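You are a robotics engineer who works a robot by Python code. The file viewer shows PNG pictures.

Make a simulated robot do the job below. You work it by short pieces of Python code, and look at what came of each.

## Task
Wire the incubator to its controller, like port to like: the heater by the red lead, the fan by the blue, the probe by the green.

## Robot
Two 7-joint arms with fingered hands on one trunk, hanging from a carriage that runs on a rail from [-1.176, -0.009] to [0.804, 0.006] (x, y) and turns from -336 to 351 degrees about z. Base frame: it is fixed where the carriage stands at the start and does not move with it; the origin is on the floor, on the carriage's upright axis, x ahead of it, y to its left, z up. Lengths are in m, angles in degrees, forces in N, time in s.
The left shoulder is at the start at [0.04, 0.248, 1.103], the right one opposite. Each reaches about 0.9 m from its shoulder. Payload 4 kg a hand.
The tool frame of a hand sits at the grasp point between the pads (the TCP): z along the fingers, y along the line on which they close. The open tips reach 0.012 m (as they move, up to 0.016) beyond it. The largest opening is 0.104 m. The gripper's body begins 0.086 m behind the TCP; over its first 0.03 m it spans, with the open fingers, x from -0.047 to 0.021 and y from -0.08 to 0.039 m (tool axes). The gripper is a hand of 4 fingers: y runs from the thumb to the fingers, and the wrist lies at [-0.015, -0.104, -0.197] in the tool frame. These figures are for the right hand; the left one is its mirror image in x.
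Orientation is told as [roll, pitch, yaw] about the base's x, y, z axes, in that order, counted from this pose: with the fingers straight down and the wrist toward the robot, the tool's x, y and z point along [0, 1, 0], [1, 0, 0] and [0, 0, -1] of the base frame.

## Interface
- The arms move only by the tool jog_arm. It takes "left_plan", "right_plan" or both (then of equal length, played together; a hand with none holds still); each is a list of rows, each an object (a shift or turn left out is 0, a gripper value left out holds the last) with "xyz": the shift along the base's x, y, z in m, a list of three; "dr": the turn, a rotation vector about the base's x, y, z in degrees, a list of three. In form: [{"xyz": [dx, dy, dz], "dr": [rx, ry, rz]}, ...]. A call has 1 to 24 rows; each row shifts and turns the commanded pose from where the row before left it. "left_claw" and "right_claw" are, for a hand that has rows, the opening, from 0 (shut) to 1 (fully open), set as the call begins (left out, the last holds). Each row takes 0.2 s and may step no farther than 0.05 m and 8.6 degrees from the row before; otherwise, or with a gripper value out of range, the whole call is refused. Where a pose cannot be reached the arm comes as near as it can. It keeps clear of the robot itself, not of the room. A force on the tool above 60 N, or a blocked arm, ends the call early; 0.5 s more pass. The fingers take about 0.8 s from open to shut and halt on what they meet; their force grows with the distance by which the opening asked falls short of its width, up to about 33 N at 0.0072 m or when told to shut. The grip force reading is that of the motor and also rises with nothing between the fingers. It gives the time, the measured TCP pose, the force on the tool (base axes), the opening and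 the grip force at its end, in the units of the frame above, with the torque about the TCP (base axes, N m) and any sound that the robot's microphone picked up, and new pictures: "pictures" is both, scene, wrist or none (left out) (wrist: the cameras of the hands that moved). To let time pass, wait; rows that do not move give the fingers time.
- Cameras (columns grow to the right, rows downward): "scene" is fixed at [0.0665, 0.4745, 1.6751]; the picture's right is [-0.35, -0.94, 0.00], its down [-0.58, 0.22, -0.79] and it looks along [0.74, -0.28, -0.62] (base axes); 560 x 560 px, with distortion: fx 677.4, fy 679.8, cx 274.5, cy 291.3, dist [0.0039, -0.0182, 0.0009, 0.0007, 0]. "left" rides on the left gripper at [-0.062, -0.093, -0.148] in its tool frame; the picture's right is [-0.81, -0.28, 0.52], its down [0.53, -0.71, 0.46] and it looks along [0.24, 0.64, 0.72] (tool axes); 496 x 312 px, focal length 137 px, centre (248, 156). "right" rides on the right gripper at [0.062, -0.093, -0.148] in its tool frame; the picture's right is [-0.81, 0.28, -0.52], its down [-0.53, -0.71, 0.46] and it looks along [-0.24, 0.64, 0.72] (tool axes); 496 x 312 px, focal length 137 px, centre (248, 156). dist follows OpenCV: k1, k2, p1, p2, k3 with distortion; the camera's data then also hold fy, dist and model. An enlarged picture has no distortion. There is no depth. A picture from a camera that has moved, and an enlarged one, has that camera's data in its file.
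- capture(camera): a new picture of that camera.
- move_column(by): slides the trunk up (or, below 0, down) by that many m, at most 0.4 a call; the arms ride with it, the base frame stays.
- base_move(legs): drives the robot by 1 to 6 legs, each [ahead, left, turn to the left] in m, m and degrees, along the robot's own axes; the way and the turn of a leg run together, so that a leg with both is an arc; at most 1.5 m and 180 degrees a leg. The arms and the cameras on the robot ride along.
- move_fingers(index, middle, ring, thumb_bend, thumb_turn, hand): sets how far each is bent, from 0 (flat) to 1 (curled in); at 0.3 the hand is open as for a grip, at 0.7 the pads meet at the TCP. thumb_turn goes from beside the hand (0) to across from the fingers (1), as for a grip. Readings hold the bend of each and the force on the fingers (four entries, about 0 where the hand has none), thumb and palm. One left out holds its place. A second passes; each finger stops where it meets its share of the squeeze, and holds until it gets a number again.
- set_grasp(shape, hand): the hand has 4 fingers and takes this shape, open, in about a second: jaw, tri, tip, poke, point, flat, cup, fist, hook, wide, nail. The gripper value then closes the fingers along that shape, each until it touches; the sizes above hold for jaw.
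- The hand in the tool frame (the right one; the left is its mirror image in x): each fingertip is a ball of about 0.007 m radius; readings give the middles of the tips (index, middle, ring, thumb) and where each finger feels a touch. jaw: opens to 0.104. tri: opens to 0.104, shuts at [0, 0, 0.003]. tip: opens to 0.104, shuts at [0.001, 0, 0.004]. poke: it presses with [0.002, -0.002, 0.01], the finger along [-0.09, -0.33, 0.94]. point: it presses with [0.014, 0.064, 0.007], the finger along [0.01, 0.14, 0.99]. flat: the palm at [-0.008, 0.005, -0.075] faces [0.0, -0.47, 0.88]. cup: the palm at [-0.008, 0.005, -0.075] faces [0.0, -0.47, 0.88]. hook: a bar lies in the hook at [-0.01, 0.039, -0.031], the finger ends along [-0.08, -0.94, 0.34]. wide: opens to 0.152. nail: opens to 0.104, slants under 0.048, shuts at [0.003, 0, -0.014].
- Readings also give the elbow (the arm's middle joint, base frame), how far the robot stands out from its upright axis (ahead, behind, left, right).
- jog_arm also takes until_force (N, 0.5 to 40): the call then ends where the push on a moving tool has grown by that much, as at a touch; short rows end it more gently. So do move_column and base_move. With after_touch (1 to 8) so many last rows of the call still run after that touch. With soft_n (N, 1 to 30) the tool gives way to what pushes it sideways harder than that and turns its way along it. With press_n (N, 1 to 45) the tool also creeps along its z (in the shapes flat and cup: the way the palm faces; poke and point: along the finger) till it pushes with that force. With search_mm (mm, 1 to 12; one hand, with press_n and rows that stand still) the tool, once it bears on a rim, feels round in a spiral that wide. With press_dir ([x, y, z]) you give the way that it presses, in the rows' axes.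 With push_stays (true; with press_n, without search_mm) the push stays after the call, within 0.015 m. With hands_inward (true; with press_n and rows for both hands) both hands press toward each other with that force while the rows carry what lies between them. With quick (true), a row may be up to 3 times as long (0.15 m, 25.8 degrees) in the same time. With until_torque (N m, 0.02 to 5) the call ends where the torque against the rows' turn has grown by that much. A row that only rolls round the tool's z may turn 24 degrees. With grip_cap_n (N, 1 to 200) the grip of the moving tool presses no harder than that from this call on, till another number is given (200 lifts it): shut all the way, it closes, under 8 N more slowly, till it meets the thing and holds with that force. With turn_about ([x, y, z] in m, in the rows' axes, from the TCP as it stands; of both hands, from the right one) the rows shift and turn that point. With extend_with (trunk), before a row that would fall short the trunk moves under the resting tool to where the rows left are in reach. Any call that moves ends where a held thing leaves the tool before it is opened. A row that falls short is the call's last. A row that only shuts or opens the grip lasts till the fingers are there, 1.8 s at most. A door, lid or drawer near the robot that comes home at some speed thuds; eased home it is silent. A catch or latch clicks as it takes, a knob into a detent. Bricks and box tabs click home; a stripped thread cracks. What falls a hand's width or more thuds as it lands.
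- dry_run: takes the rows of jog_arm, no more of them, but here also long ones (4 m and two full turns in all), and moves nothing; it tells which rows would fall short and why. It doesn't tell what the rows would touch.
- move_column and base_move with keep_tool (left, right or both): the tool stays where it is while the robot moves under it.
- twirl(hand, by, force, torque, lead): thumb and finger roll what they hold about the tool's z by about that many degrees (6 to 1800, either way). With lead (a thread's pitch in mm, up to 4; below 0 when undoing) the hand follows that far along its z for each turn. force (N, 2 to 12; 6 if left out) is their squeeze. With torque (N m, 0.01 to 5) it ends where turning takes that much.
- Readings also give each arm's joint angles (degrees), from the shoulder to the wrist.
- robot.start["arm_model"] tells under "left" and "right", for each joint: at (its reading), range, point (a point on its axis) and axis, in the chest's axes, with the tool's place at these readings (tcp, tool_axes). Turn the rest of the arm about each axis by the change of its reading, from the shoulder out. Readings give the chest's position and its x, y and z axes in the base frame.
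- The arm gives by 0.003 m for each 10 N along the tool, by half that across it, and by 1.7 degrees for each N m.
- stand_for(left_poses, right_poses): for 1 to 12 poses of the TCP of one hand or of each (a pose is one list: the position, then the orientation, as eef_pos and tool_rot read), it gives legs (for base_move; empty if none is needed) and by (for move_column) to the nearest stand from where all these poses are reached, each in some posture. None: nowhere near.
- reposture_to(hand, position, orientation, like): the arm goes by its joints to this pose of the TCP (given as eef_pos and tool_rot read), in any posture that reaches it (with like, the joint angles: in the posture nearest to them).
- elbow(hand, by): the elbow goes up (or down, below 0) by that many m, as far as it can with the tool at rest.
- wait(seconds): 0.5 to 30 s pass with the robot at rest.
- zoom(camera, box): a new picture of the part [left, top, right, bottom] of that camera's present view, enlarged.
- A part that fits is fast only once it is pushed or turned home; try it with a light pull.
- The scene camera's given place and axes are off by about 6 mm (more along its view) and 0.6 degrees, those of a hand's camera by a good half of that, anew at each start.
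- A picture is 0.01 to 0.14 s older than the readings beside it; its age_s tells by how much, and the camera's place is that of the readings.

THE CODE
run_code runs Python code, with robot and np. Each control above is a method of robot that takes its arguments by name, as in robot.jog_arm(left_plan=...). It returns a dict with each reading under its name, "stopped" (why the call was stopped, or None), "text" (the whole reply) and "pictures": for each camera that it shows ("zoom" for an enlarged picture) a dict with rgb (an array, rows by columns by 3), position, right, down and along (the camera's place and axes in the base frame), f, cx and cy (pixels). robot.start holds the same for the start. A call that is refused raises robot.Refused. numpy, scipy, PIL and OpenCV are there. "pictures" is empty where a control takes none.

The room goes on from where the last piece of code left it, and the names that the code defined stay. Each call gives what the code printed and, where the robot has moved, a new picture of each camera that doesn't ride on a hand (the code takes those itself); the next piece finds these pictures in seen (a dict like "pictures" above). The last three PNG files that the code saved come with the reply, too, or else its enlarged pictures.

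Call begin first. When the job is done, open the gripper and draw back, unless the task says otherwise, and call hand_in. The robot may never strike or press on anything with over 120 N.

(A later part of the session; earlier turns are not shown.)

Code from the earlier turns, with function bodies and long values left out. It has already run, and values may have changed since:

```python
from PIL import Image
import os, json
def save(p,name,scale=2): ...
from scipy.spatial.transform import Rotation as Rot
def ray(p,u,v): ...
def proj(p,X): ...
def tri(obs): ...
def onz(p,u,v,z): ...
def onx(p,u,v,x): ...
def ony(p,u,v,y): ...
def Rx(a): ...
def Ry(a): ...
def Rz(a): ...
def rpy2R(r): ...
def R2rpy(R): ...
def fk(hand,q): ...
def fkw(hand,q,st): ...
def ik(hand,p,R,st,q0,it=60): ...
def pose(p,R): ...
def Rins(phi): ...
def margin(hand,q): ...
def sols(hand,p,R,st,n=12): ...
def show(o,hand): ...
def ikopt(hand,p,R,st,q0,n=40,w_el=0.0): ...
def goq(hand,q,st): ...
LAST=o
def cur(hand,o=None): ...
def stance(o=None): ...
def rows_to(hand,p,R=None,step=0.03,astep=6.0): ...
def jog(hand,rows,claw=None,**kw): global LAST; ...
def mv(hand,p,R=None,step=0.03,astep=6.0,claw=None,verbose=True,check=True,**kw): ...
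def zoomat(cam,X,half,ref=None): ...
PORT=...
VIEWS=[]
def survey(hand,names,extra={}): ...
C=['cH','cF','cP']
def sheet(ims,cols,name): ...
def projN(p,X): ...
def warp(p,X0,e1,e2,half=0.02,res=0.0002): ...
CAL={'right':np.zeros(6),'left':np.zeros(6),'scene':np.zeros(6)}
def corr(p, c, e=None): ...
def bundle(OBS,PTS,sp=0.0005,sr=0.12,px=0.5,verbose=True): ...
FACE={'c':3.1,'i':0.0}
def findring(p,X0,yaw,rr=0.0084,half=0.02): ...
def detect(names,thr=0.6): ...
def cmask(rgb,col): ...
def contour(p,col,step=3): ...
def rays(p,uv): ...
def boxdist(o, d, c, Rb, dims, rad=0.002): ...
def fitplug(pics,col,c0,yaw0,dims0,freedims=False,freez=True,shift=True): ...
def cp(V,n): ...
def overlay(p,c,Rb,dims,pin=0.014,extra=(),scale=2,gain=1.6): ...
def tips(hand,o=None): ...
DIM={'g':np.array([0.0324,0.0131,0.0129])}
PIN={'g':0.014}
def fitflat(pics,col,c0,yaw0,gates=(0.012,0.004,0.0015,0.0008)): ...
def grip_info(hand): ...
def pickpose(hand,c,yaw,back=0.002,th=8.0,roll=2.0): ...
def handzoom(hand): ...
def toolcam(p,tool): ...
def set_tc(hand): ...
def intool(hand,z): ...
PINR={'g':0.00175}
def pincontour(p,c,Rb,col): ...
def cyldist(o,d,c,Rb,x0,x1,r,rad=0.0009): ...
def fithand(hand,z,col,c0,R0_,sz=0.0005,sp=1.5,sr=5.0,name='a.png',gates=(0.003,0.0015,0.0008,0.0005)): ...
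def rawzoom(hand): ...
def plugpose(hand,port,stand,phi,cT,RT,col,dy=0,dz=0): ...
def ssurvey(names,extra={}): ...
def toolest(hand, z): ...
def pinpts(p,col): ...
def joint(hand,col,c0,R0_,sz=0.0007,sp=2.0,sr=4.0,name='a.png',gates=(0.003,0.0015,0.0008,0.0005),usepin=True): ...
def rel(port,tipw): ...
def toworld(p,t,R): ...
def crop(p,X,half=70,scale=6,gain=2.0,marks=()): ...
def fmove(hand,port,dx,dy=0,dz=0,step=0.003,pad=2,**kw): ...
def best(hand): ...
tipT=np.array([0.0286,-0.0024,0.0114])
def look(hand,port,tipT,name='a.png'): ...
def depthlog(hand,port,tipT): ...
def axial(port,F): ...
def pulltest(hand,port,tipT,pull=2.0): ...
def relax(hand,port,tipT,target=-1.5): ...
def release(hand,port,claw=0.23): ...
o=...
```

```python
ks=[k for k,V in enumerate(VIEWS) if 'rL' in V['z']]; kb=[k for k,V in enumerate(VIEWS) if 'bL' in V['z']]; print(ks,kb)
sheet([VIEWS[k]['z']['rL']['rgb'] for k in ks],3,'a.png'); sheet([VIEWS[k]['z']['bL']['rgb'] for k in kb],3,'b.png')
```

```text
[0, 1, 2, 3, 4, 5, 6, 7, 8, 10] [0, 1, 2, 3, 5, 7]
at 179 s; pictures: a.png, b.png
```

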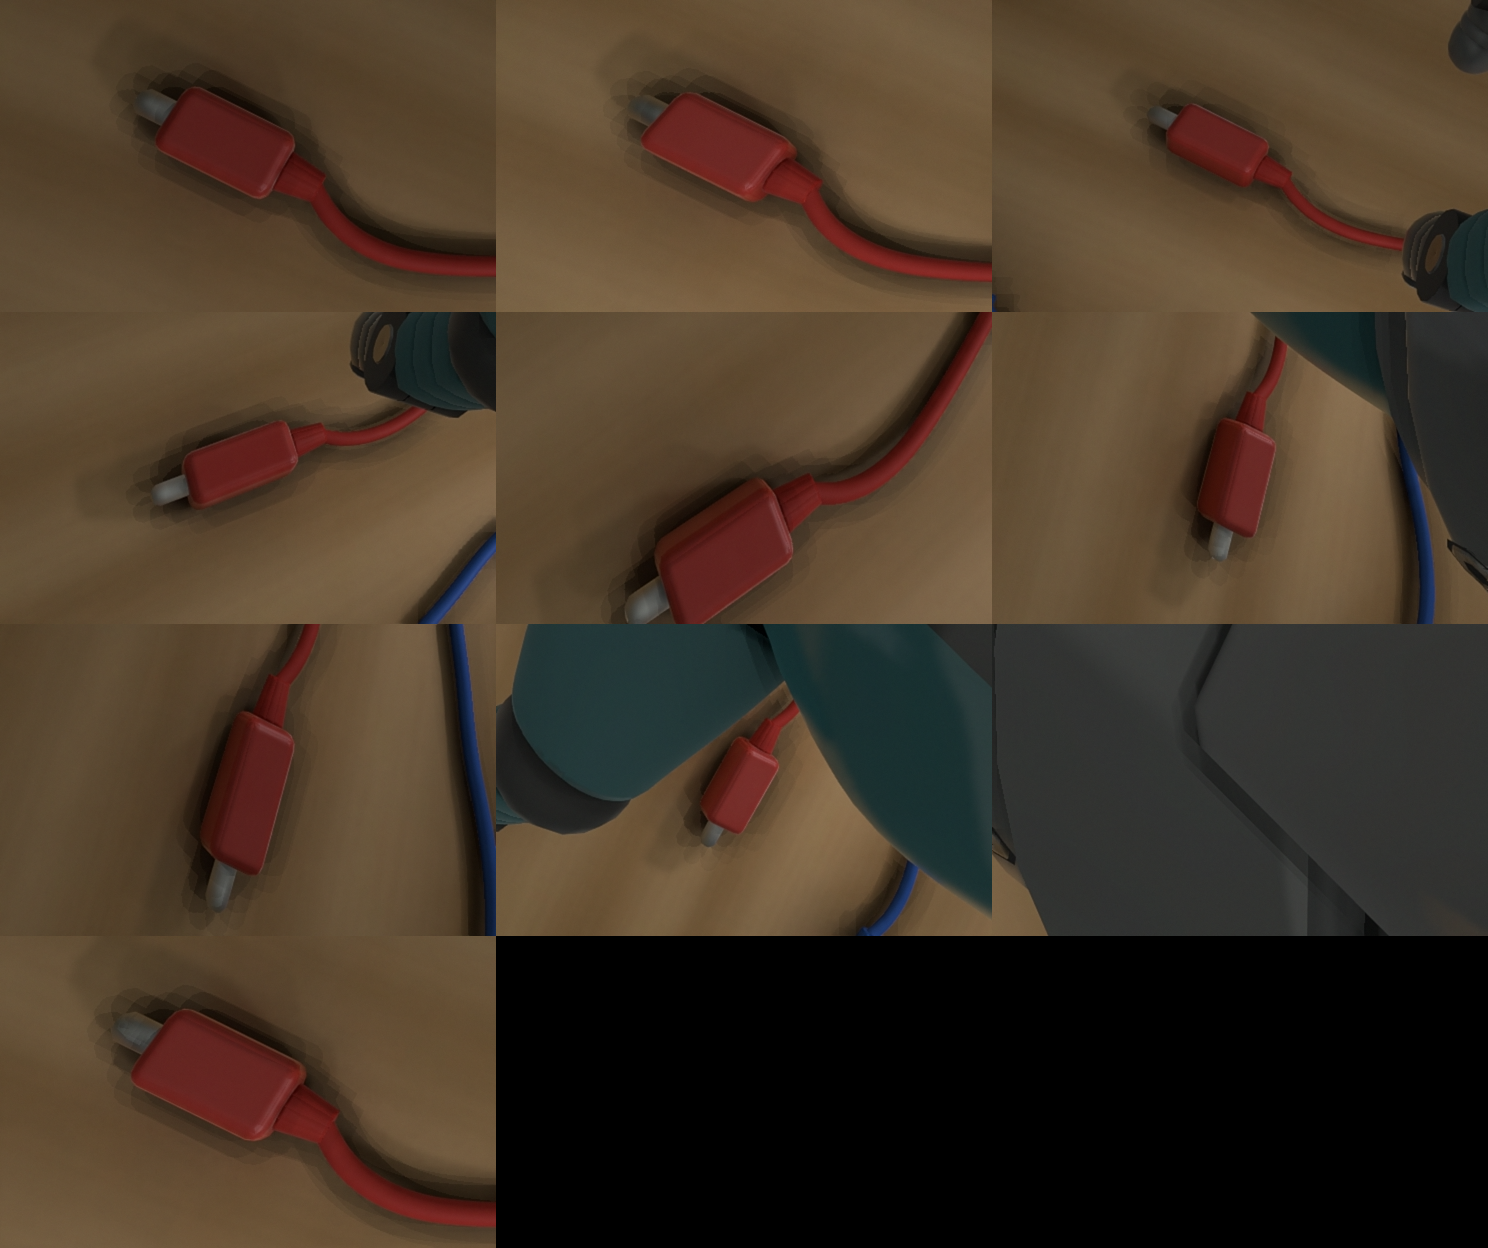

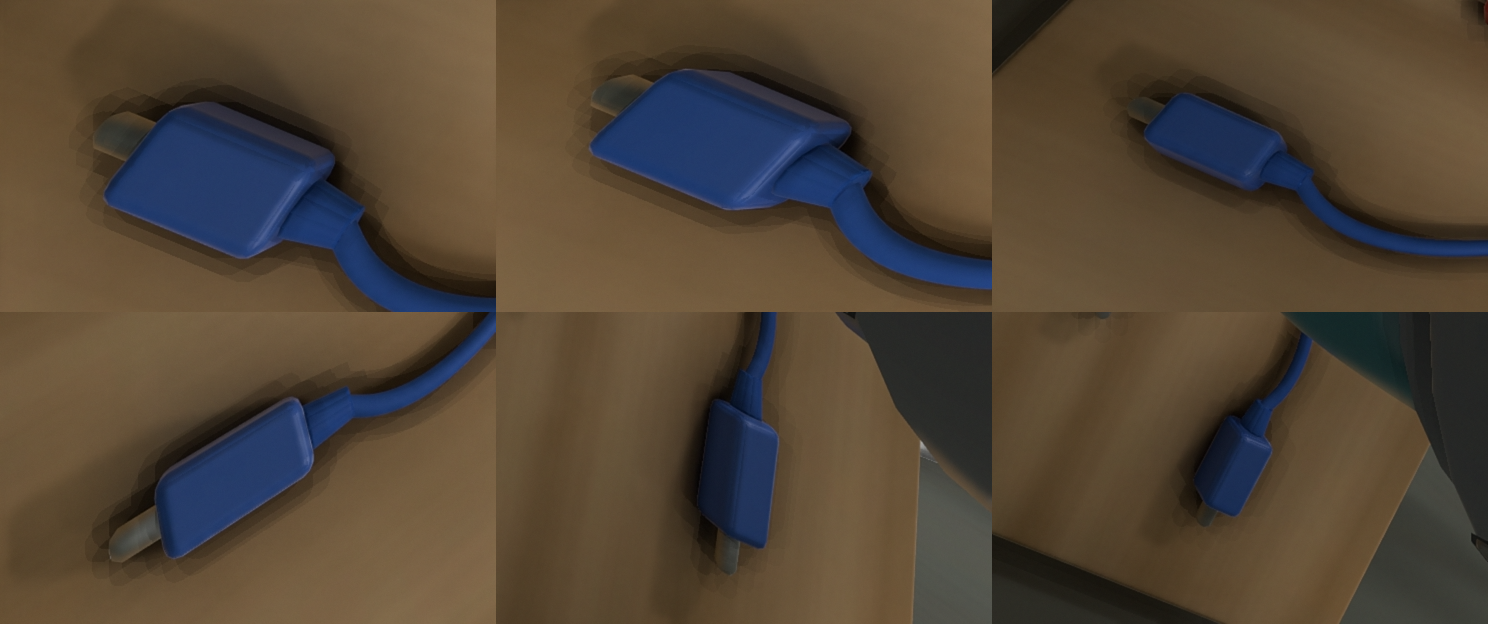

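```python
tip={2:(1148-992,113),3:(152,496-312),5:(1218-992,559-312),6:(216,911-624),7:(706-496,845-624),0:(136,99)}
rl={2:(1287-992,181),3:(326,433-312),5:(1254-992,395-312),6:(279,679-624),7:(774-496,723-624),0:(319,191)}
T=tri([(cp(VIEWS[k],'rL'),*uv) for k,uv in tip.items()]); E=tri([(cp(VIEWS[k],'rL'),*uv) for k,uv in rl.items()]); print(T,E)
ax=T[0]-E[0]; print(np.linalg.norm(ax),np.degrees(np.arctan2(ax[1],ax[0])))
x,n=fitplug([cp(VIEWS[k],'rL') for k in (0,2,3,5,6,7)],'r',(T[0]+E[0])/2,np.degrees(np.arctan2(ax[1],ax[0])),np.array([0.032,0.015,0.015]),True)
print(x[:3],np.degrees(x[3]),x[4:7],n); rfit=x
print('tip in plug axes',Rz(np.degrees(x[3])).T@(T[0]-x[:3]),'relief',Rz(np.degrees(x[3])).T@(E[0]-x[:3]))
x,n=fitplug([cp(VIEWS[k],'bL') for k in (0,2,3,5,7)],'b',np.array([0.78,0.522,0.809]),85,rfit[4:7],True)
print(x[:3],np.degrees(x[3]),x[4:7],n); bfit=x
```

```text
(array([0.8471, 0.4923, 0.8072]), [0.0017, 0.0017, 0.0007, 0.0007, 0.0007, 0.0005]) (array([0.8439, 0.4432, 0.8062]), [0.0014, 0.0019, 0.0014, 0.0005, 0.0004, 0.0002])
0.04918486465803417 86.25798495188701
[0.8459 0.4661 0.8063] 85.97728572826482 [0.0331 0.0133 0.0132] [96, 71, 85, 85, 115, 68]
tip in plug axes [0.0262 0.0006 0.0009] relief [-0.023   0.0004 -0.    ]
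[0.7804 0.5207 0.8065] 88.55636907911398 [0.0353 0.0133 0.0131] [149, 93, 124, 102, 67]
at 179 s; pictures: none, as the robot has not moved
```

```python
DIM['r']=np.array([0.033,0.0132,0.0131]); DIM['b']=np.array([0.0352,0.0132,0.0131]); PIN['r']=PIN['b']=0.0097; PINR['r']=PINR['b']=0.00275
ZT=0.801
def best(hand):
    z_=rawzoom(hand); t,R,dd=toolest(hand,z_); pf=fkw(hand,LAST[hand+'_joint angles'],stance())[0]
    return t,R,z_,pf
def relmove(hand,d,dR=None,step=0.005,astep=2.5,pad=2,**kw):
    d=np.array(d,float); rv=np.zeros(3) if dR is None else Rot.from_matrix(dR).as_rotvec(degrees=True)
    n=int(max(1,np.ceil(np.linalg.norm(d)/step-1e-6),np.ceil(np.linalg.norm(rv)/astep-1e-6)))
    rows=[{"xyz":[float(v) for v in d/n],"dr":[float(v) for v in rv/n]}]*n+[{}]*pad
    for i in range(0,len(rows),24):
        o=jog(hand,rows[i:i+24],**kw)
        if o['stopped']: break
    return o
def refine(hand,col,c,yaw,back,ztarget,name='a.png'):
    t,R,z_,pf=best(hand); t=(2*t+pf)/3; pw=toworld(intool(hand,z_),t,R)
    c,yaw=fitflat([pw],col,c,yaw,gates=(0.006,0.003,0.0012,0.0008))
    Image.fromarray(overlay(pw,c,Rz(yaw),DIM[col],pin=PIN[col],extra=[t+R@np.array(LAST[hand+'_fingertips'][i]) for i in (0,1,3)])).save(name)
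    pp,Rk=pickpose(hand,c,yaw,back=back); pp=pp+Rk[:,1]*np.array([1,1,0])*0.0015   # the fingers close 1.5 mm toward the thumb
    d=np.r_[pp[:2]-t[:2],ztarget-t[2]]; print('correction mm',d*1e3)
    o=relmove(hand,d,Rk@R.T); return c,yaw,Rk
cr,yr=rfit[:3].copy(),np.degrees(rfit[3])
pp,Rk=pickpose('right',cr,yr,back=0.0005)
o=mv('right',[pp[0]+0.03,pp[1]-0.02,0.89],Rk,claw=0.28)
o=mv('right',[pp[0],pp[1],0.832],Rk,step=0.012); o=jog('right',[{}]*2)
cr,yr,Rk=refine('right','r',cr,yr,0.0005,0.820)
o=jog('right',[{"xyz":[0,0,-0.001]}]*12,until_force=2.0); show(o,'right'); grip_info('right')
t,R,z_,pf=best('right'); print(t,pf)
t=np.r_[t[:2],ZT+0.0120]; pw=toworld(intool('right',z_),t,R); c_,y_=fitflat([pw],'r',cr,yr,gates=(0.003,0.0012,0.0008)); print('plug in tool',R.T@(c_-t))
Image.fromarray(overlay(pw,c_,Rz(y_),DIM['r'],pin=PIN['r'])).save('b.png')
```

```text
t 182.6 stop: None | pos [0.8739, 0.4452, 0.8904] rot [8.1, -1.8, -4.0] F [0.3, -0.1, 0.1] w 0.0261 g 0.0
   q [84.3, 32.1, -121.8, 100.1, -123.5, 91.2, -15.3] elbow [1.0025, 0.2521, 1.2784] chest [0.5518, 0.004, 1.3221] out [0.535, 0.167, 0.326, 0.478]
t 184.2 stop: None | pos [0.8469, 0.4656, 0.8333] rot [8.0, -1.9, -4.0] F [0.1, -0.6, 0.5] w 0.0261 g 0.1
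   q [77.0, 23.2, -121.6, 87.2, -124.4, 87.5, -15.1] elbow [0.9634, 0.2676, 1.236] chest [0.5519, 0.0039, 1.3221] out [0.549, 0.167, 0.326, 0.433]
fit [0.8455 0.4663] 85.4 n 53 rms mm 0.24
correction mm [  0.0129  -0.1652 -12.974 ]
t 188.5 stop: stopped in row 8 (right hand): the force on the tool changed by as much as was asked; the commanded pose now lies on the row's line, as far along as the tool got | pos [0.8462, 0.466, 0.8132] rot [7.9, -2.2, -4.6] F [-0.6, 0.3, -0.1] w 0.0271 g 0.0
   q [74.8, 21.4, -122.0, 83.5, -124.9, 86.4, -14.9] elbow [0.9524, 0.2714, 1.2263] chest [0.5519, 0.0039, 1.3221] out [0.551, 0.167, 0.326, 0.424]
  ff [0.0, 0.0, 0.0, 0.1, 0.2, 0.1] tips [[0.0089, 0.0208, 0.0035], [-0.009, 0.0211, 0.003], [-0.0007, -0.0231, 0.0031]] touch None
[0.8458 0.4656 0.8133] [0.8466 0.4659 0.8135]
fit [0.8447 0.4658] 85.7 n 63 rms mm 0.25
plug in tool [-0.0006 -0.0013  0.0054]
at 189 s; pictures: scene, a.png, b.png
```

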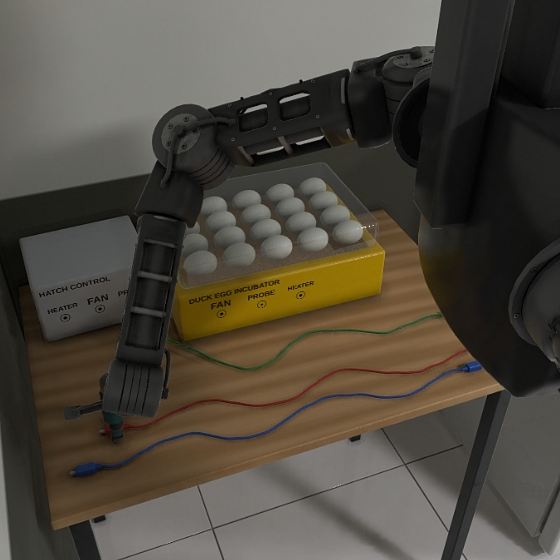

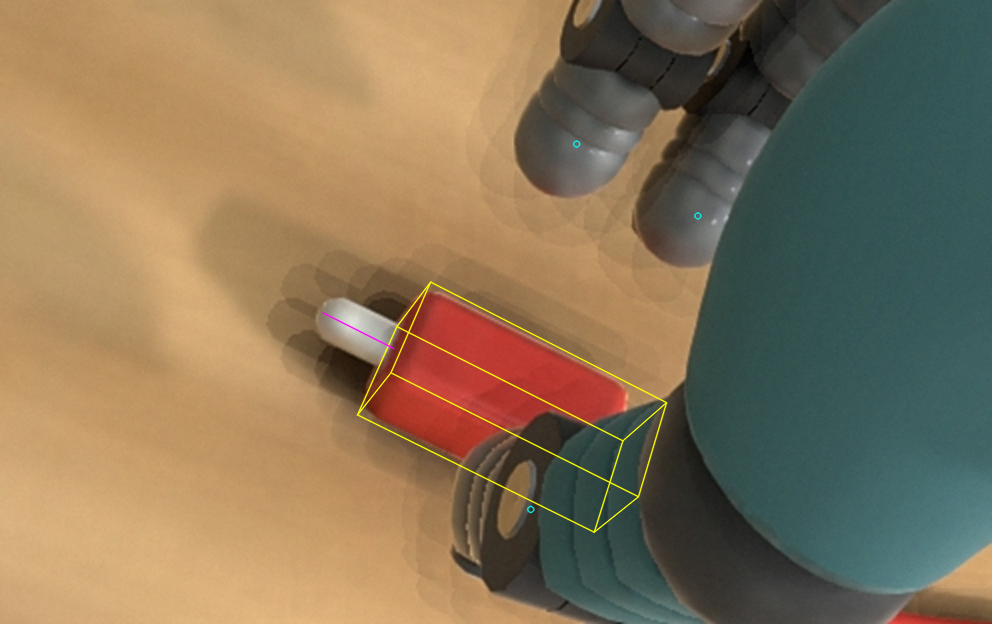

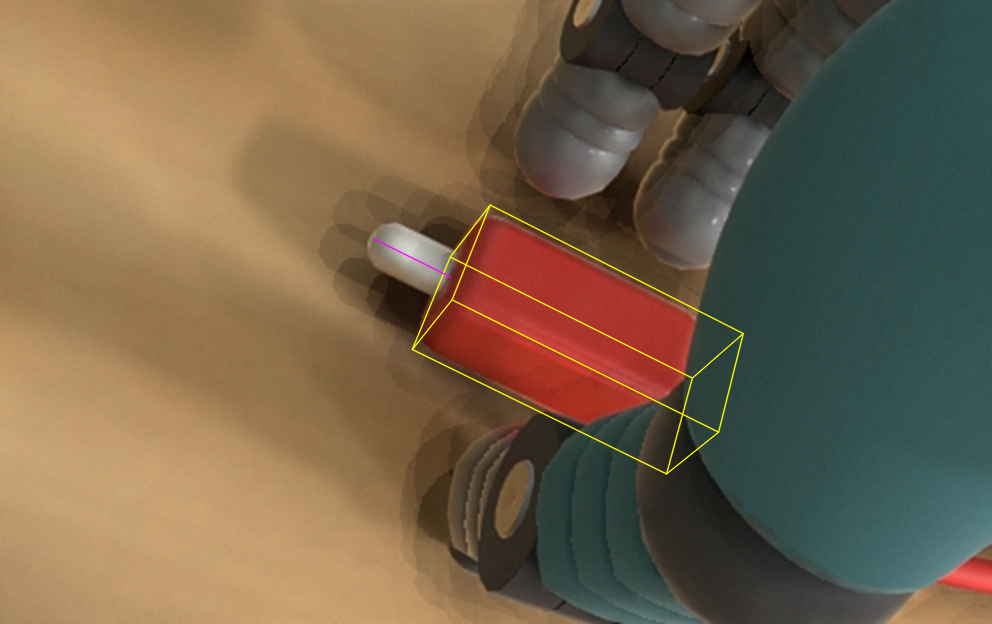

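```python
def grasp(hand,col,yaw,along=0.0):
    a=Rz(yaw)@np.array([1.,0,0])
    o=jog(hand,[{"xyz":[float(v) for v in a*along+[0,0,0.0006]]},{}])
    o=jog(hand,[{}]*6,claw=0.0,grip_cap_n=7); show(o,hand); grip_info(hand)
    ims=[overlay(rawzoom(hand),None,None,None,scale=1,gain=1.3)]
    for i in range(2):
        o=jog(hand,[{"xyz":[0,0,0.001]}]*4+[{},{}]); print(o['stopped'],o[hand+'_eef_pos'],o[hand+'_grip_width']); grip_info(hand)
        if o['stopped']: return False
        if i==0: o=jog(hand,[{}]*3,claw=0.0,grip_cap_n=10)
    ims.append(overlay(rawzoom(hand),None,None,None,scale=1,gain=1.3))
    o=jog(hand,[{"xyz":[0,0,0.002]}]*18+[{}]); show(o,hand); grip_info(hand)
    ims.append(overlay(rawzoom(hand),None,None,None,scale=1,gain=1.3)); sheet(ims,3,'b.png')
    return not o['stopped']
ok=grasp('right','r',yr,-0.0007)
if ok:
    RT0=Rk.T@Rz(yr); cT,RT=fithand('right',rawzoom('right'),'r',np.array([0.0,-0.0018,0.006]),RT0,sp=0.5)
```

```text
t 191.7 stop: None | pos [0.8467, 0.4662, 0.8138] rot [7.9, -2.2, -4.5] F [-0.8, -0.7, 0.3] w 0.009 g 7.5
   q [74.9, 21.6, -122.0, 83.8, -124.9, 86.5, -14.9] elbow [0.9517, 0.2664, 1.2256] chest [0.5519, 0.0039, 1.3221] out [0.55, 0.167, 0.326, 0.425]
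  ff [3.9, 3.0, 0.0, 0.0, 6.9, 0.0] tips [[0.0091, 0.0107, 0.0042], [-0.0082, 0.0126, 0.0044], [-0.0008, -0.0129, 0.0025]] touch [[0.0076, 0.0067, 0.0036], [-0.0095, 0.0073, 0.0037], None, [0.0002, -0.0081, 0.0032]]
None [0.8475, 0.4647, 0.8182] 0.0087
  ff [4.1, 3.0, 0.1, 0.1, 6.9, 0.0] tips [[0.0091, 0.0107, 0.0042], [-0.0082, 0.0126, 0.0044], [-0.0008, -0.0129, 0.0025]] touch [[0.0085, 0.0059, 0.0036], [-0.0087, 0.0067, 0.0043], None, [0.0004, -0.0082, 0.0035]]
None [0.8457, 0.4646, 0.822] 0.0099
  ff [5.3, 4.3, 0.0, 0.0, 9.5, 0.0] tips [[0.0091, 0.0107, 0.0042], [-0.0091, 0.0119, 0.0038], [-0.0008, -0.0129, 0.0025]] touch [[0.009, 0.0064, 0.0041], [-0.0095, 0.0071, 0.003], None, [0.0002, -0.0087, 0.0031]]
t 198.9 stop: None | pos [0.8479, 0.4658, 0.8576] rot [7.9, -2.3, -4.6] F [0.1, -0.5, -0.2] w 0.0099 g 10.5
   q [79.4, 24.6, -120.7, 90.5, -123.1, 90.3, -15.0] elbow [0.968, 0.2685, 1.2496] chest [0.552, 0.0039, 1.3221] out [0.55, 0.167, 0.326, 0.439]
  ff [5.3, 4.3, 0.0, 0.1, 9.5, 0.0] tips [[0.0091, 0.0107, 0.0042], [-0.0091, 0.0119, 0.0038], [-0.0008, -0.0129, 0.0025]] touch [[0.0088, 0.0061, 0.0035], [-0.0091, 0.0073, 0.0023], None, [-0.0004, -0.0087, 0.0027]]
in hand: d mm [-0.6199 -0.9223 -0.1209] deg [-1.6348  0.119   0.476 ] n 62 29 | c [-0.0006 -0.0009  0.0061] axis [ 0.99   -0.0083  0.1411] tip [ 0.0253 -0.0011  0.0098]
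at 199 s; pictures: scene, b.png, a.png
```

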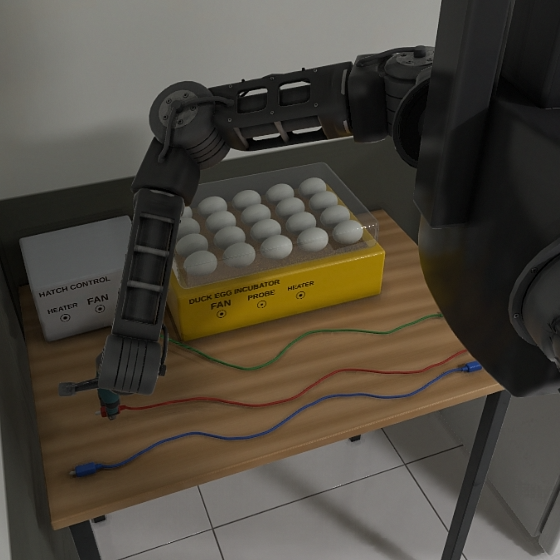

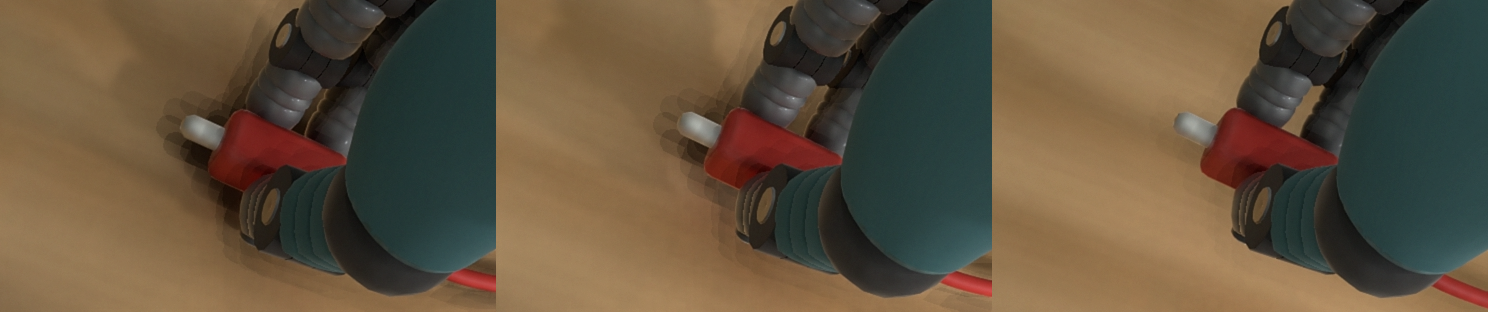

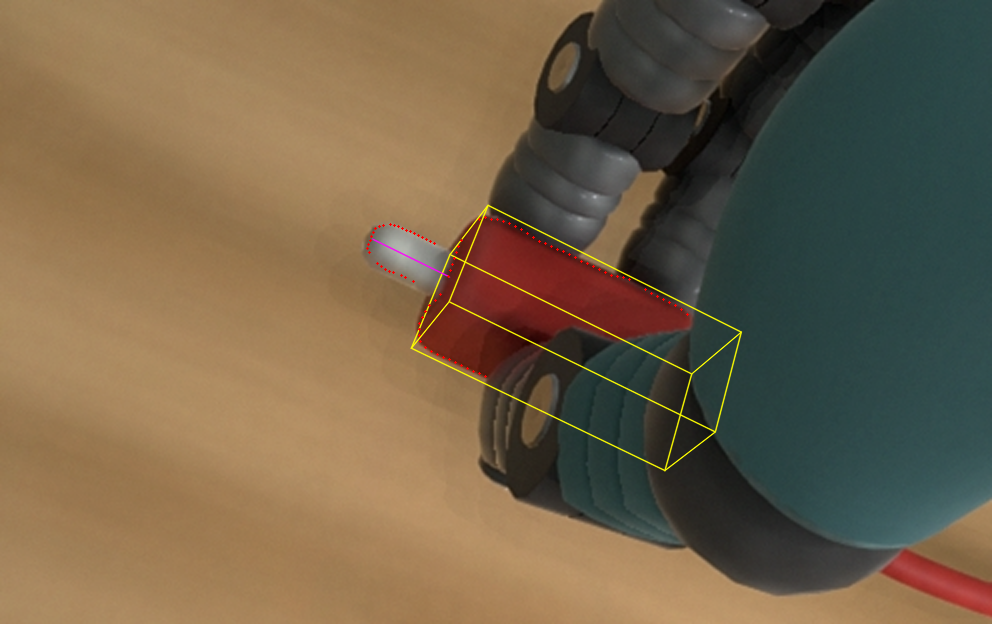

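```python
def tipof(col,cT,RT): return cT+RT@[DIM[col][0]/2+PIN[col],0,0]
tipT=tipof('r',cT,RT)
p,R=plugpose('right','cH',0.03,30,cT,RT,'r'); print(p,R2rpy(R),'wrist',p+R@[-0.015,-0.104,-0.197],'cam',p+R@[0.062,-0.093,-0.148])
o=mv('right',[0.95,0.44,0.862],R,step=0.006,astep=2.5); grip_info('right')
o=mv('right',p+[-0.03,-0.015,0.005],R,step=0.006); grip_info('right')
o=mv('right',p,R,step=0.005); o=jog('right',[{}]*2); grip_info('right')
def look(hand,port,tipT,name='a.png',at=None):
    t,R,z_,pf=best(hand); t=(2*t+pf)/3; tw=t+R@tipT; print('tip rel port by readings',rel(port,tw))
    c_=(PORT[port]+tw)/2
    ps=corr(zoomat('scene',c_,47),CAL['scene']); ph=intool(hand,z_)
    im,org=crop(ps,c_,half=70,scale=5,marks=[PORT[port],tw]); im2,org2=crop(ph,tipT-[0.012 if hand=='right' else -0.012,0,0],half=116,scale=3,marks=[tipT],gain=1.6)
    Image.fromarray(np.hstack([im[:696],im2])).save(name)
    global LK; LK=dict(ps=ps,ph=ph,t=t,R=R,org=np.array(org),org2=np.array(org2),port=port); return ps,ph,t,R
def tritip(a,b):
    X,er=tri([(LK['ps'],*(LK['org']+np.array(a)/5)),(toworld(LK['ph'],LK['t'],LK['R']),*(LK['org2']+(np.array(b)-[700,0])/3))])
    tT=LK['R'].T@(X-LK['t']); print('tri',er,'rel',rel(LK['port'],X),'in tool',tT); return tT,rel(LK['port'],X)
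_=look('right','cH',tipT)
```

```text
[1.0477 0.5009 0.8543] [  7.837   29.6341 -87.4504] wrist [1.0063 0.494  1.0735] cam [1.0888 0.5069 1.035 ]
t 207.0 stop: None | pos [0.9484, 0.4379, 0.8618] rot [7.7, 29.5, -88.0] F [0.1, -0.7, -0.9] w 0.009 g 10.1
   q [69.4, 50.7, -100.3, 93.3, -106.7, 74.8, 38.9] elbow [1.0697, 0.1635, 1.2343] chest [0.552, 0.0038, 1.3221] out [0.545, 0.167, 0.326, 0.554]
  ff [5.8, 4.3, 0.0, 0.0, 9.9, 0.1] tips [[0.009, 0.0113, 0.0043], [-0.0089, 0.0109, 0.0031], [-0.0008, -0.0129, 0.0025]] touch [[0.0079, 0.0057, 0.0039], [-0.0087, 0.0057, 0.0024], None, [0.0002, -0.0073, 0.0023]]
t 210.4 stop: None | pos [1.0157, 0.4854, 0.8584] rot [7.6, 29.6, -87.3] F [-0.3, 0.2, 0.2] w 0.0089 g 10.0
   q [70.9, 47.6, -100.0, 76.9, -101.4, 73.0, 24.2] elbow [1.0648, 0.1764, 1.2363] chest [0.552, 0.0042, 1.3219] out [0.604, 0.167, 0.326, 0.539]
  ff [5.7, 4.1, 0.0, 0.1, 9.7, 0.0] tips [[0.009, 0.0113, 0.0043], [-0.0091, 0.0124, 0.0041], [-0.0008, -0.0129, 0.0025]] touch [[0.0078, 0.0049, 0.0037], [-0.0093, 0.0075, 0.0034], None, [0.0006, -0.0075, 0.0028]]
t 212.4 stop: None | pos [1.0475, 0.5017, 0.8551] rot [8.3, 29.9, -87.1] F [0.9, -0.8, -0.7] w 0.0089 g 10.2
   q [70.4, 46.0, -99.3, 69.3, -100.4, 72.1, 18.4] elbow [1.0552, 0.1844, 1.2327] chest [0.552, 0.0043, 1.3219] out [0.622, 0.167, 0.326, 0.53]
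  ff [5.7, 4.2, 0.0, 0.1, 9.6, 0.1] tips [[0.009, 0.0113, 0.0043], [-0.0091, 0.0124, 0.0041], [-0.0008, -0.0129, 0.0025]] touch [[0.0079, 0.0063, 0.0033], [-0.0092, 0.0071, 0.0036], None, [-0.0002, -0.0084, 0.0032]]
tip rel port by readings [-29.4835   1.1509   1.3846]
at 213 s; pictures: scene, a.png
```

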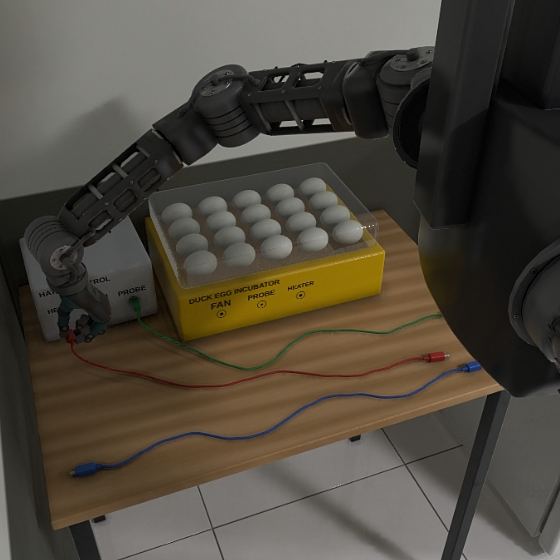

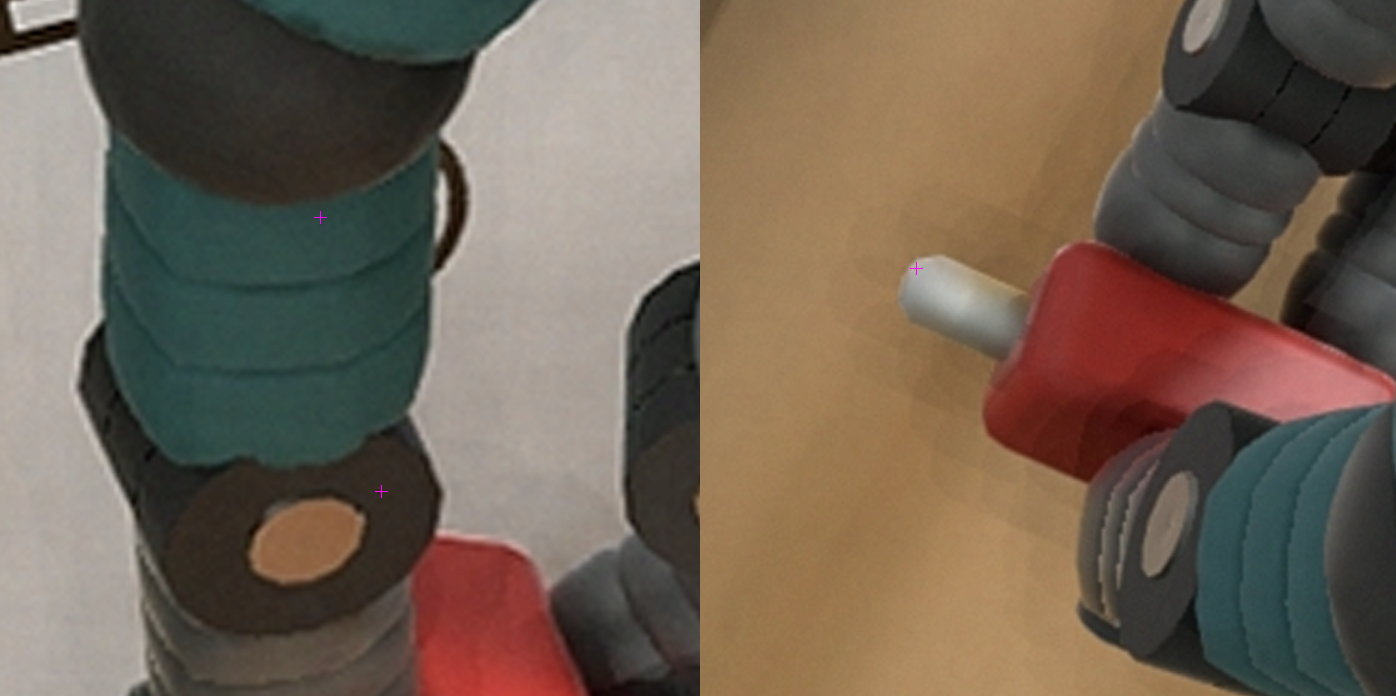

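```python
def check(hand,port,col,cT,RT,name='b.png',**kw):
    t,R,z_,pf=best(hand); t=(2*t+pf)/3
    c1,R1=fithand(hand,z_,col,cT,RT,**dict(dict(sp=0.5,sz=0.0004,sr=2.0),**kw)); tT=tipof(col,c1,R1)
    print('rel',rel(port,t+R@tT),'plug rpy',Rot.from_matrix(R@R1).as_euler('xyz',degrees=True))
    ps=corr(zoomat('scene',t,47),CAL['scene']); im2=overlay(ps,t+R@c1,R@R1,DIM[col],pin=PIN[col],gain=1.6,scale=4)
    u,v=(proj(ps,t+R@c1)*4).astype(int); im=np.asarray(Image.open('a.png'))
    Image.fromarray(np.hstack([im[:,200:824],im2[v-312:v+312,u-312:u+312]])).save(name); os.remove('a.png'); return c1,R1,tT
c1,R1,tT=check('right','cH','r',cT,RT)
```

```text
in hand: d mm [0.1305 0.3068 0.0105] deg [0.0554 0.0378 0.4565] n 58 23 | c [-0.0005 -0.0012  0.0061] axis [ 0.9898 -0.0163  0.1416] tip [ 0.0254 -0.0016  0.0098]
rel [-29.3566   1.5996   1.6399] plug rpy [30.3533 -0.6589  3.61  ]
at 213 s; pictures: b.png
```

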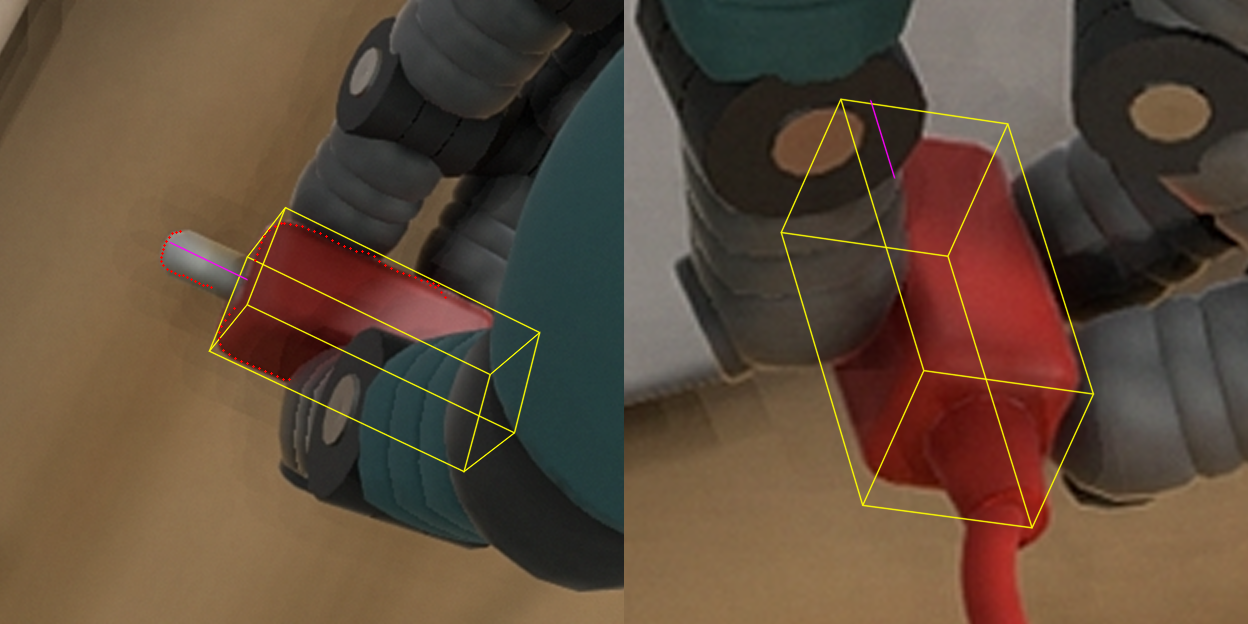

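```python
c2,R2,tipw,Rw=joint('right','r',c1,R1,sp=4.0,sz=0.0008,gates=(0.002,0.0012,0.0008,0.0005)); print(rel('cH',tipw))
```

```text
d mm [-0.0131 -0.1499 -0.0062] deg [ 0.1128  7.1188 -2.8586] tool err [ 0.0634 -0.5448  0.0352] cam-eef [0.5986 1.6526 0.8559] n 61 26 61
  in tool c [-0.0005 -0.001   0.0061] tip [ 0.0247 -0.0002  0.013 ] | world tip [1.0738 0.5081 0.8476] roll,pitch,yaw [30.529   6.9271  4.753 ]
[-30.0808   1.9531  -1.752 ]
at 213 s; pictures: a.png
```

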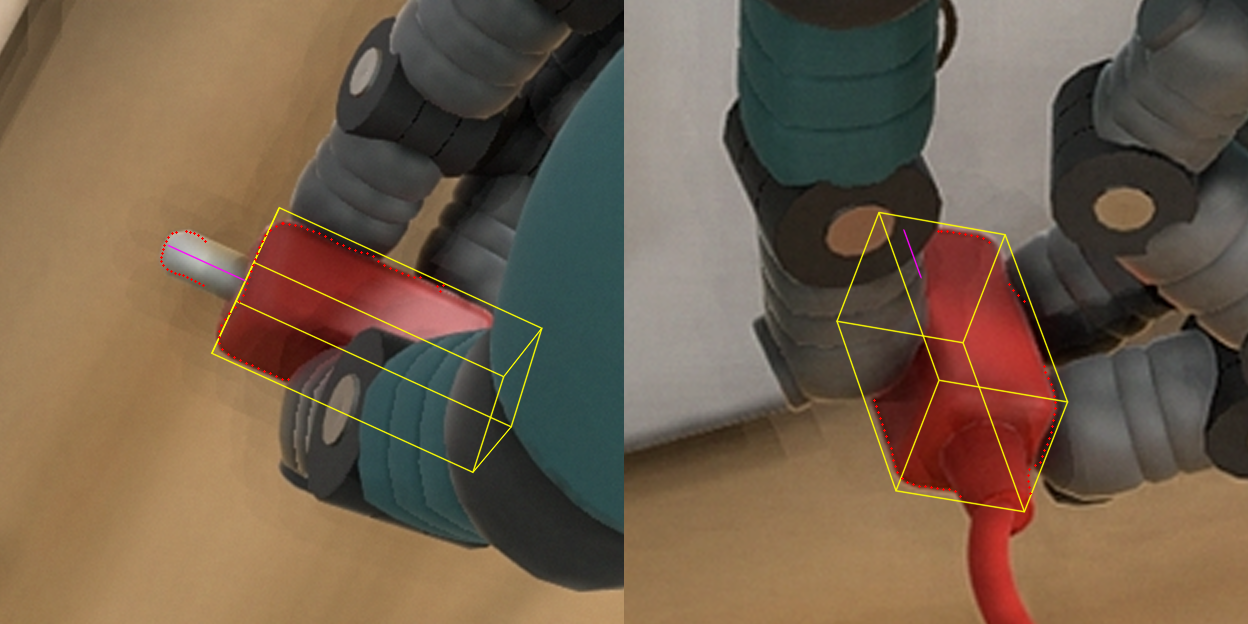

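```python
tipT=np.array([0.0253,-0.0011,0.0109])
o=fmove('right','cH',24,-1.6,-0.5,pad=4); depthlog('right','cH',tipT)
o=fmove('right','cH',0,0,0.5,pad=4); depthlog('right','cH',tipT)
o=fmove('right','cH',0,0,-0.5,pad=4); depthlog('right','cH',tipT)
_=look('right','cH',tipT)
```

```text
rel [-5.4  0.3 -0.8] F [-0.15, -0.1, -0.21] T [0.0, 0.01, 0.02] ff [5.6, 4.1, 0.0, 0.0, 9.7, 0.0] tips x [0.009, -0.0091, -0.0008] None []
rel [-5.3  0.3 -0.8] F [-0.32, -0.22, -0.15] T [-0.03, 0.0, -0.01] ff [5.7, 4.1, 0.1, 0.0, 9.7, 0.0] tips x [0.009, -0.0091, -0.0008] None []
rel [-5.3  0.3 -0.8] F [-0.18, -0.07, 0.0] T [0.02, 0.0, 0.04] ff [5.7, 4.0, 0.0, 0.0, 9.7, 0.0] tips x [0.009, -0.0091, -0.0008] None []
tip rel port by readings [-5.3465  0.3261 -0.7551]
at 218 s; pictures: scene, a.png
```

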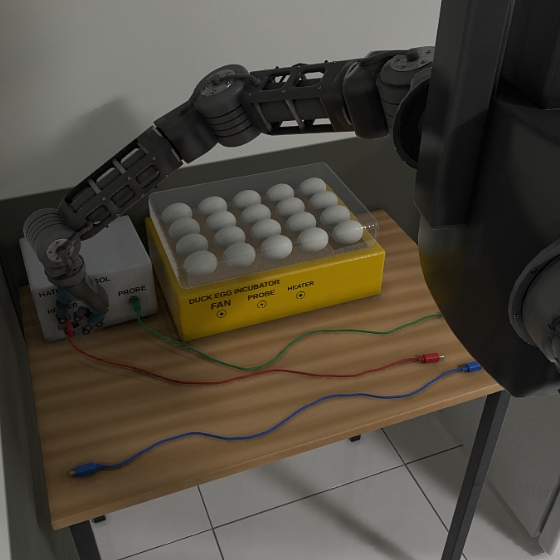

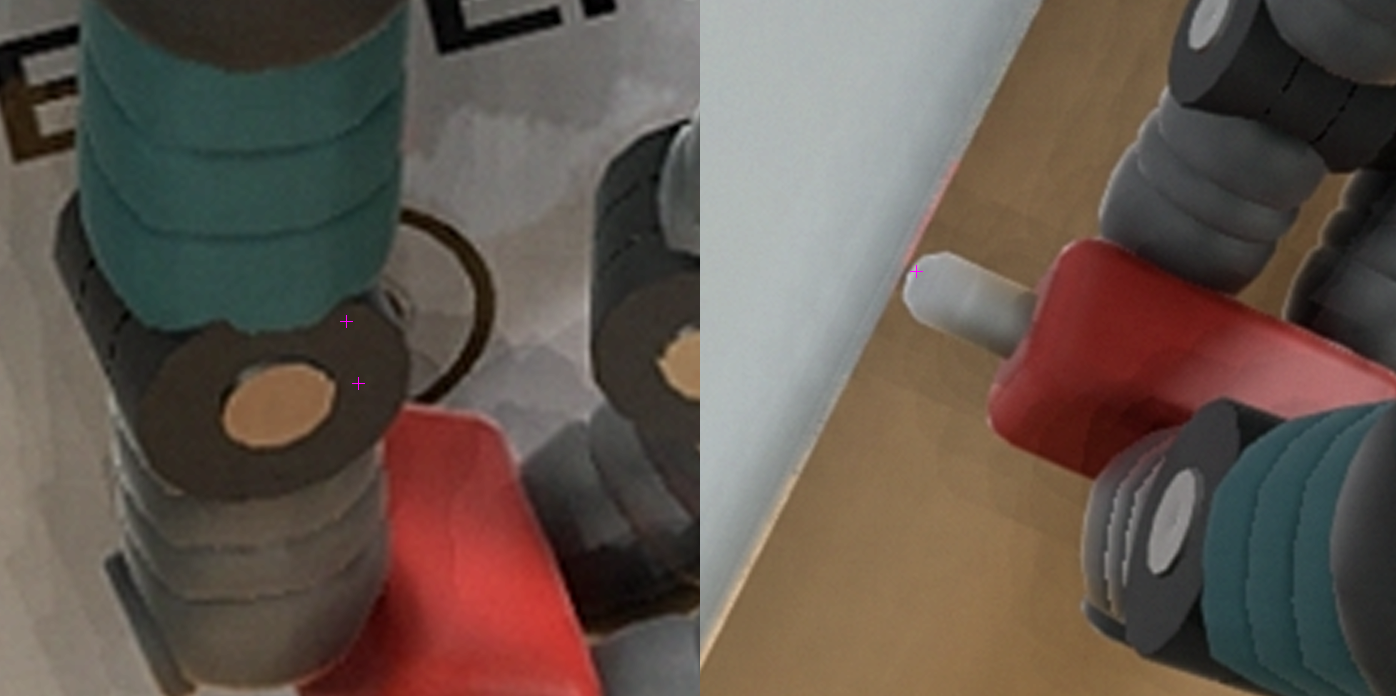

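```python
o=fmove('right','cH',10,step=0.001,pad=0,until_force=2.5); show(o,'right')
o=jog('right',[{}]*4); depthlog('right','cH',tipT)
_=look('right','cH',tipT)
```

```text
t 219.9 stop: stopped in row 9 (right hand): the force on the tool changed by as much as was asked; the commanded pose now lies on the row's line, as far along as the tool got | pos [1.0791, 0.5022, 0.8545] rot [8.4, 29.8, -87.1] F [-1.5, -1.8, 0.7] w 0.0089 g 9.7
   q [69.9, 46.4, -98.6, 64.9, -99.4, 71.5, 13.5] elbow [1.0572, 0.183, 1.2319] chest [0.5518, 0.0041, 1.3219] out [0.626, 0.167, 0.326, 0.532]
rel [ 1.8  0.4 -0.7] F [-0.8, -1.78, 0.24] T [-0.03, -0.01, -0.07] ff [6.9, 3.8, 0.1, 0.0, 9.7, 0.0] tips x [0.009, -0.0091, -0.0008] None []
tip rel port by readings [ 1.801   0.3964 -0.6801]
at 221 s; pictures: scene, a.png
```

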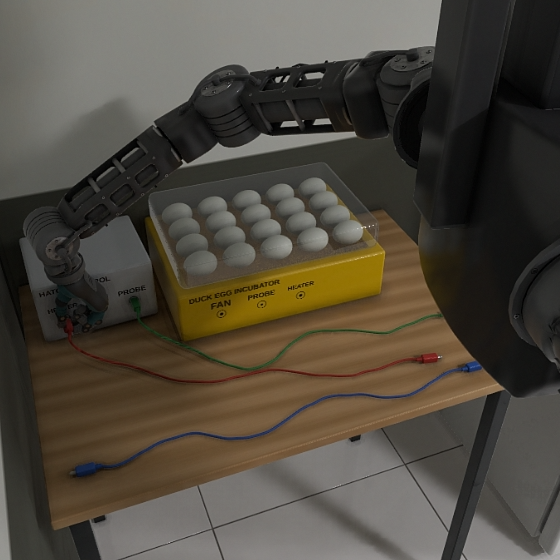

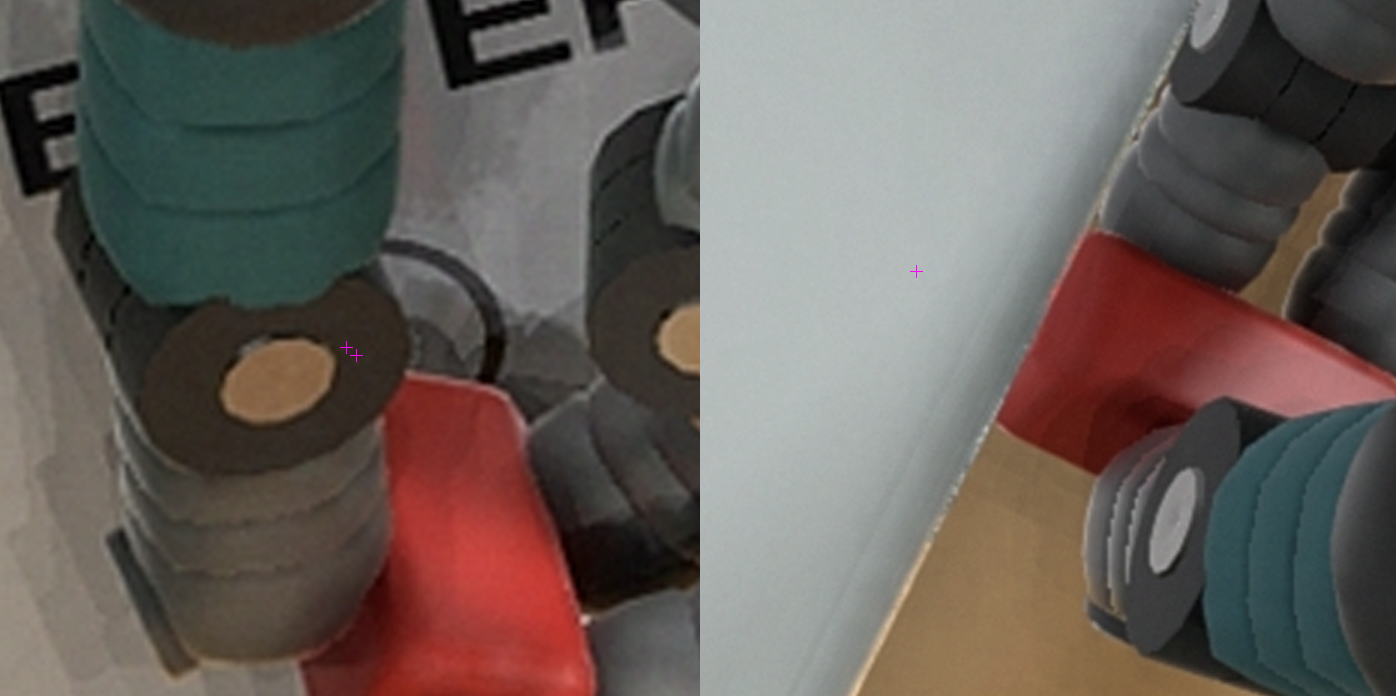

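```python
def push(hand,port,tipT,fmax=13,n=14,dx=1.5):
    F=np.array(LAST[hand+'_mean force']); snapped=False
    for i in range(n):
        Fl=Rz(FACE[port[0]]).T@F
        lat=np.hypot(Fl[1],Fl[2])
        o=fmove(hand,port,dx if lat<2.5 else 0.5,float(np.clip(Fl[1]*0.45,-1,1)),float(np.clip(Fl[2]*0.25,-0.7,0.7)),step=0.0012,pad=4); F=depthlog(hand,port,tipT)
        if 'heard' in o['text']: snapped=True
        if o['stopped'] or axial(port,F)<-fmax or (snapped and axial(port,F)<-10): break
    return snapped
o=fmove('right','cH',0,-1.2,0.2,pad=4,claw=0.0,grip_cap_n=15); depthlog('right','cH',tipT)
sn=push('right','cH',tipT,fmax=5,n=6)
_=look('right','cH',tipT)
```

```text
rel [1.9 0.3 0.1] F [-1.16, -0.32, 0.08] T [0.02, -0.01, -0.01] ff [7.9, 6.8, 0.1, 0.0, 14.5, 0.0] tips x [0.009, -0.0076, 0.0009] None []
rel [ 2.3  0.4 -0.4] F [-2.46, -0.66, 0.23] T [-0.01, -0.02, -0.02] ff [7.5, 7.2, 0.0, 0.0, 14.5, 0.1] tips x [0.009, -0.0086, 0.0] None []
rel [ 2.9 -0.2 -0.9] F [-3.11, -0.25, 0.62] T [0.02, -0.01, 0.06] ff [7.2, 7.5, 0.0, 0.0, 15.1, 0.1] tips x [0.009, -0.0081, 0.0] None []
rel [ 3.3 -0.1 -1.2] F [-4.31, -0.45, 0.83] T [0.02, -0.02, 0.0] ff [7.2, 7.6, 0.0, 0.0, 15.3, 0.0] tips x [0.009, -0.0081, 0.0] None []
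rel [ 4.1 -0.6 -0.8] F [-4.49, -0.69, 0.29] T [-0.04, -0.03, 0.02] ff [7.4, 7.8, 0.1, 0.1, 15.4, 0.1] tips x [0.0081, -0.0081, -0.0001] None []
rel [ 4.9  0.  -0.3] F [-6.59, -1.01, 0.21] T [0.03, 0.03, 0.01] ff [7.6, 7.7, 0.1, 0.0, 15.2, 0.0] tips x [0.0081, -0.0083, -0.0001] None []
tip rel port by readings [ 4.8828  0.0404 -0.2914]
at 228 s; pictures: scene, a.png
```

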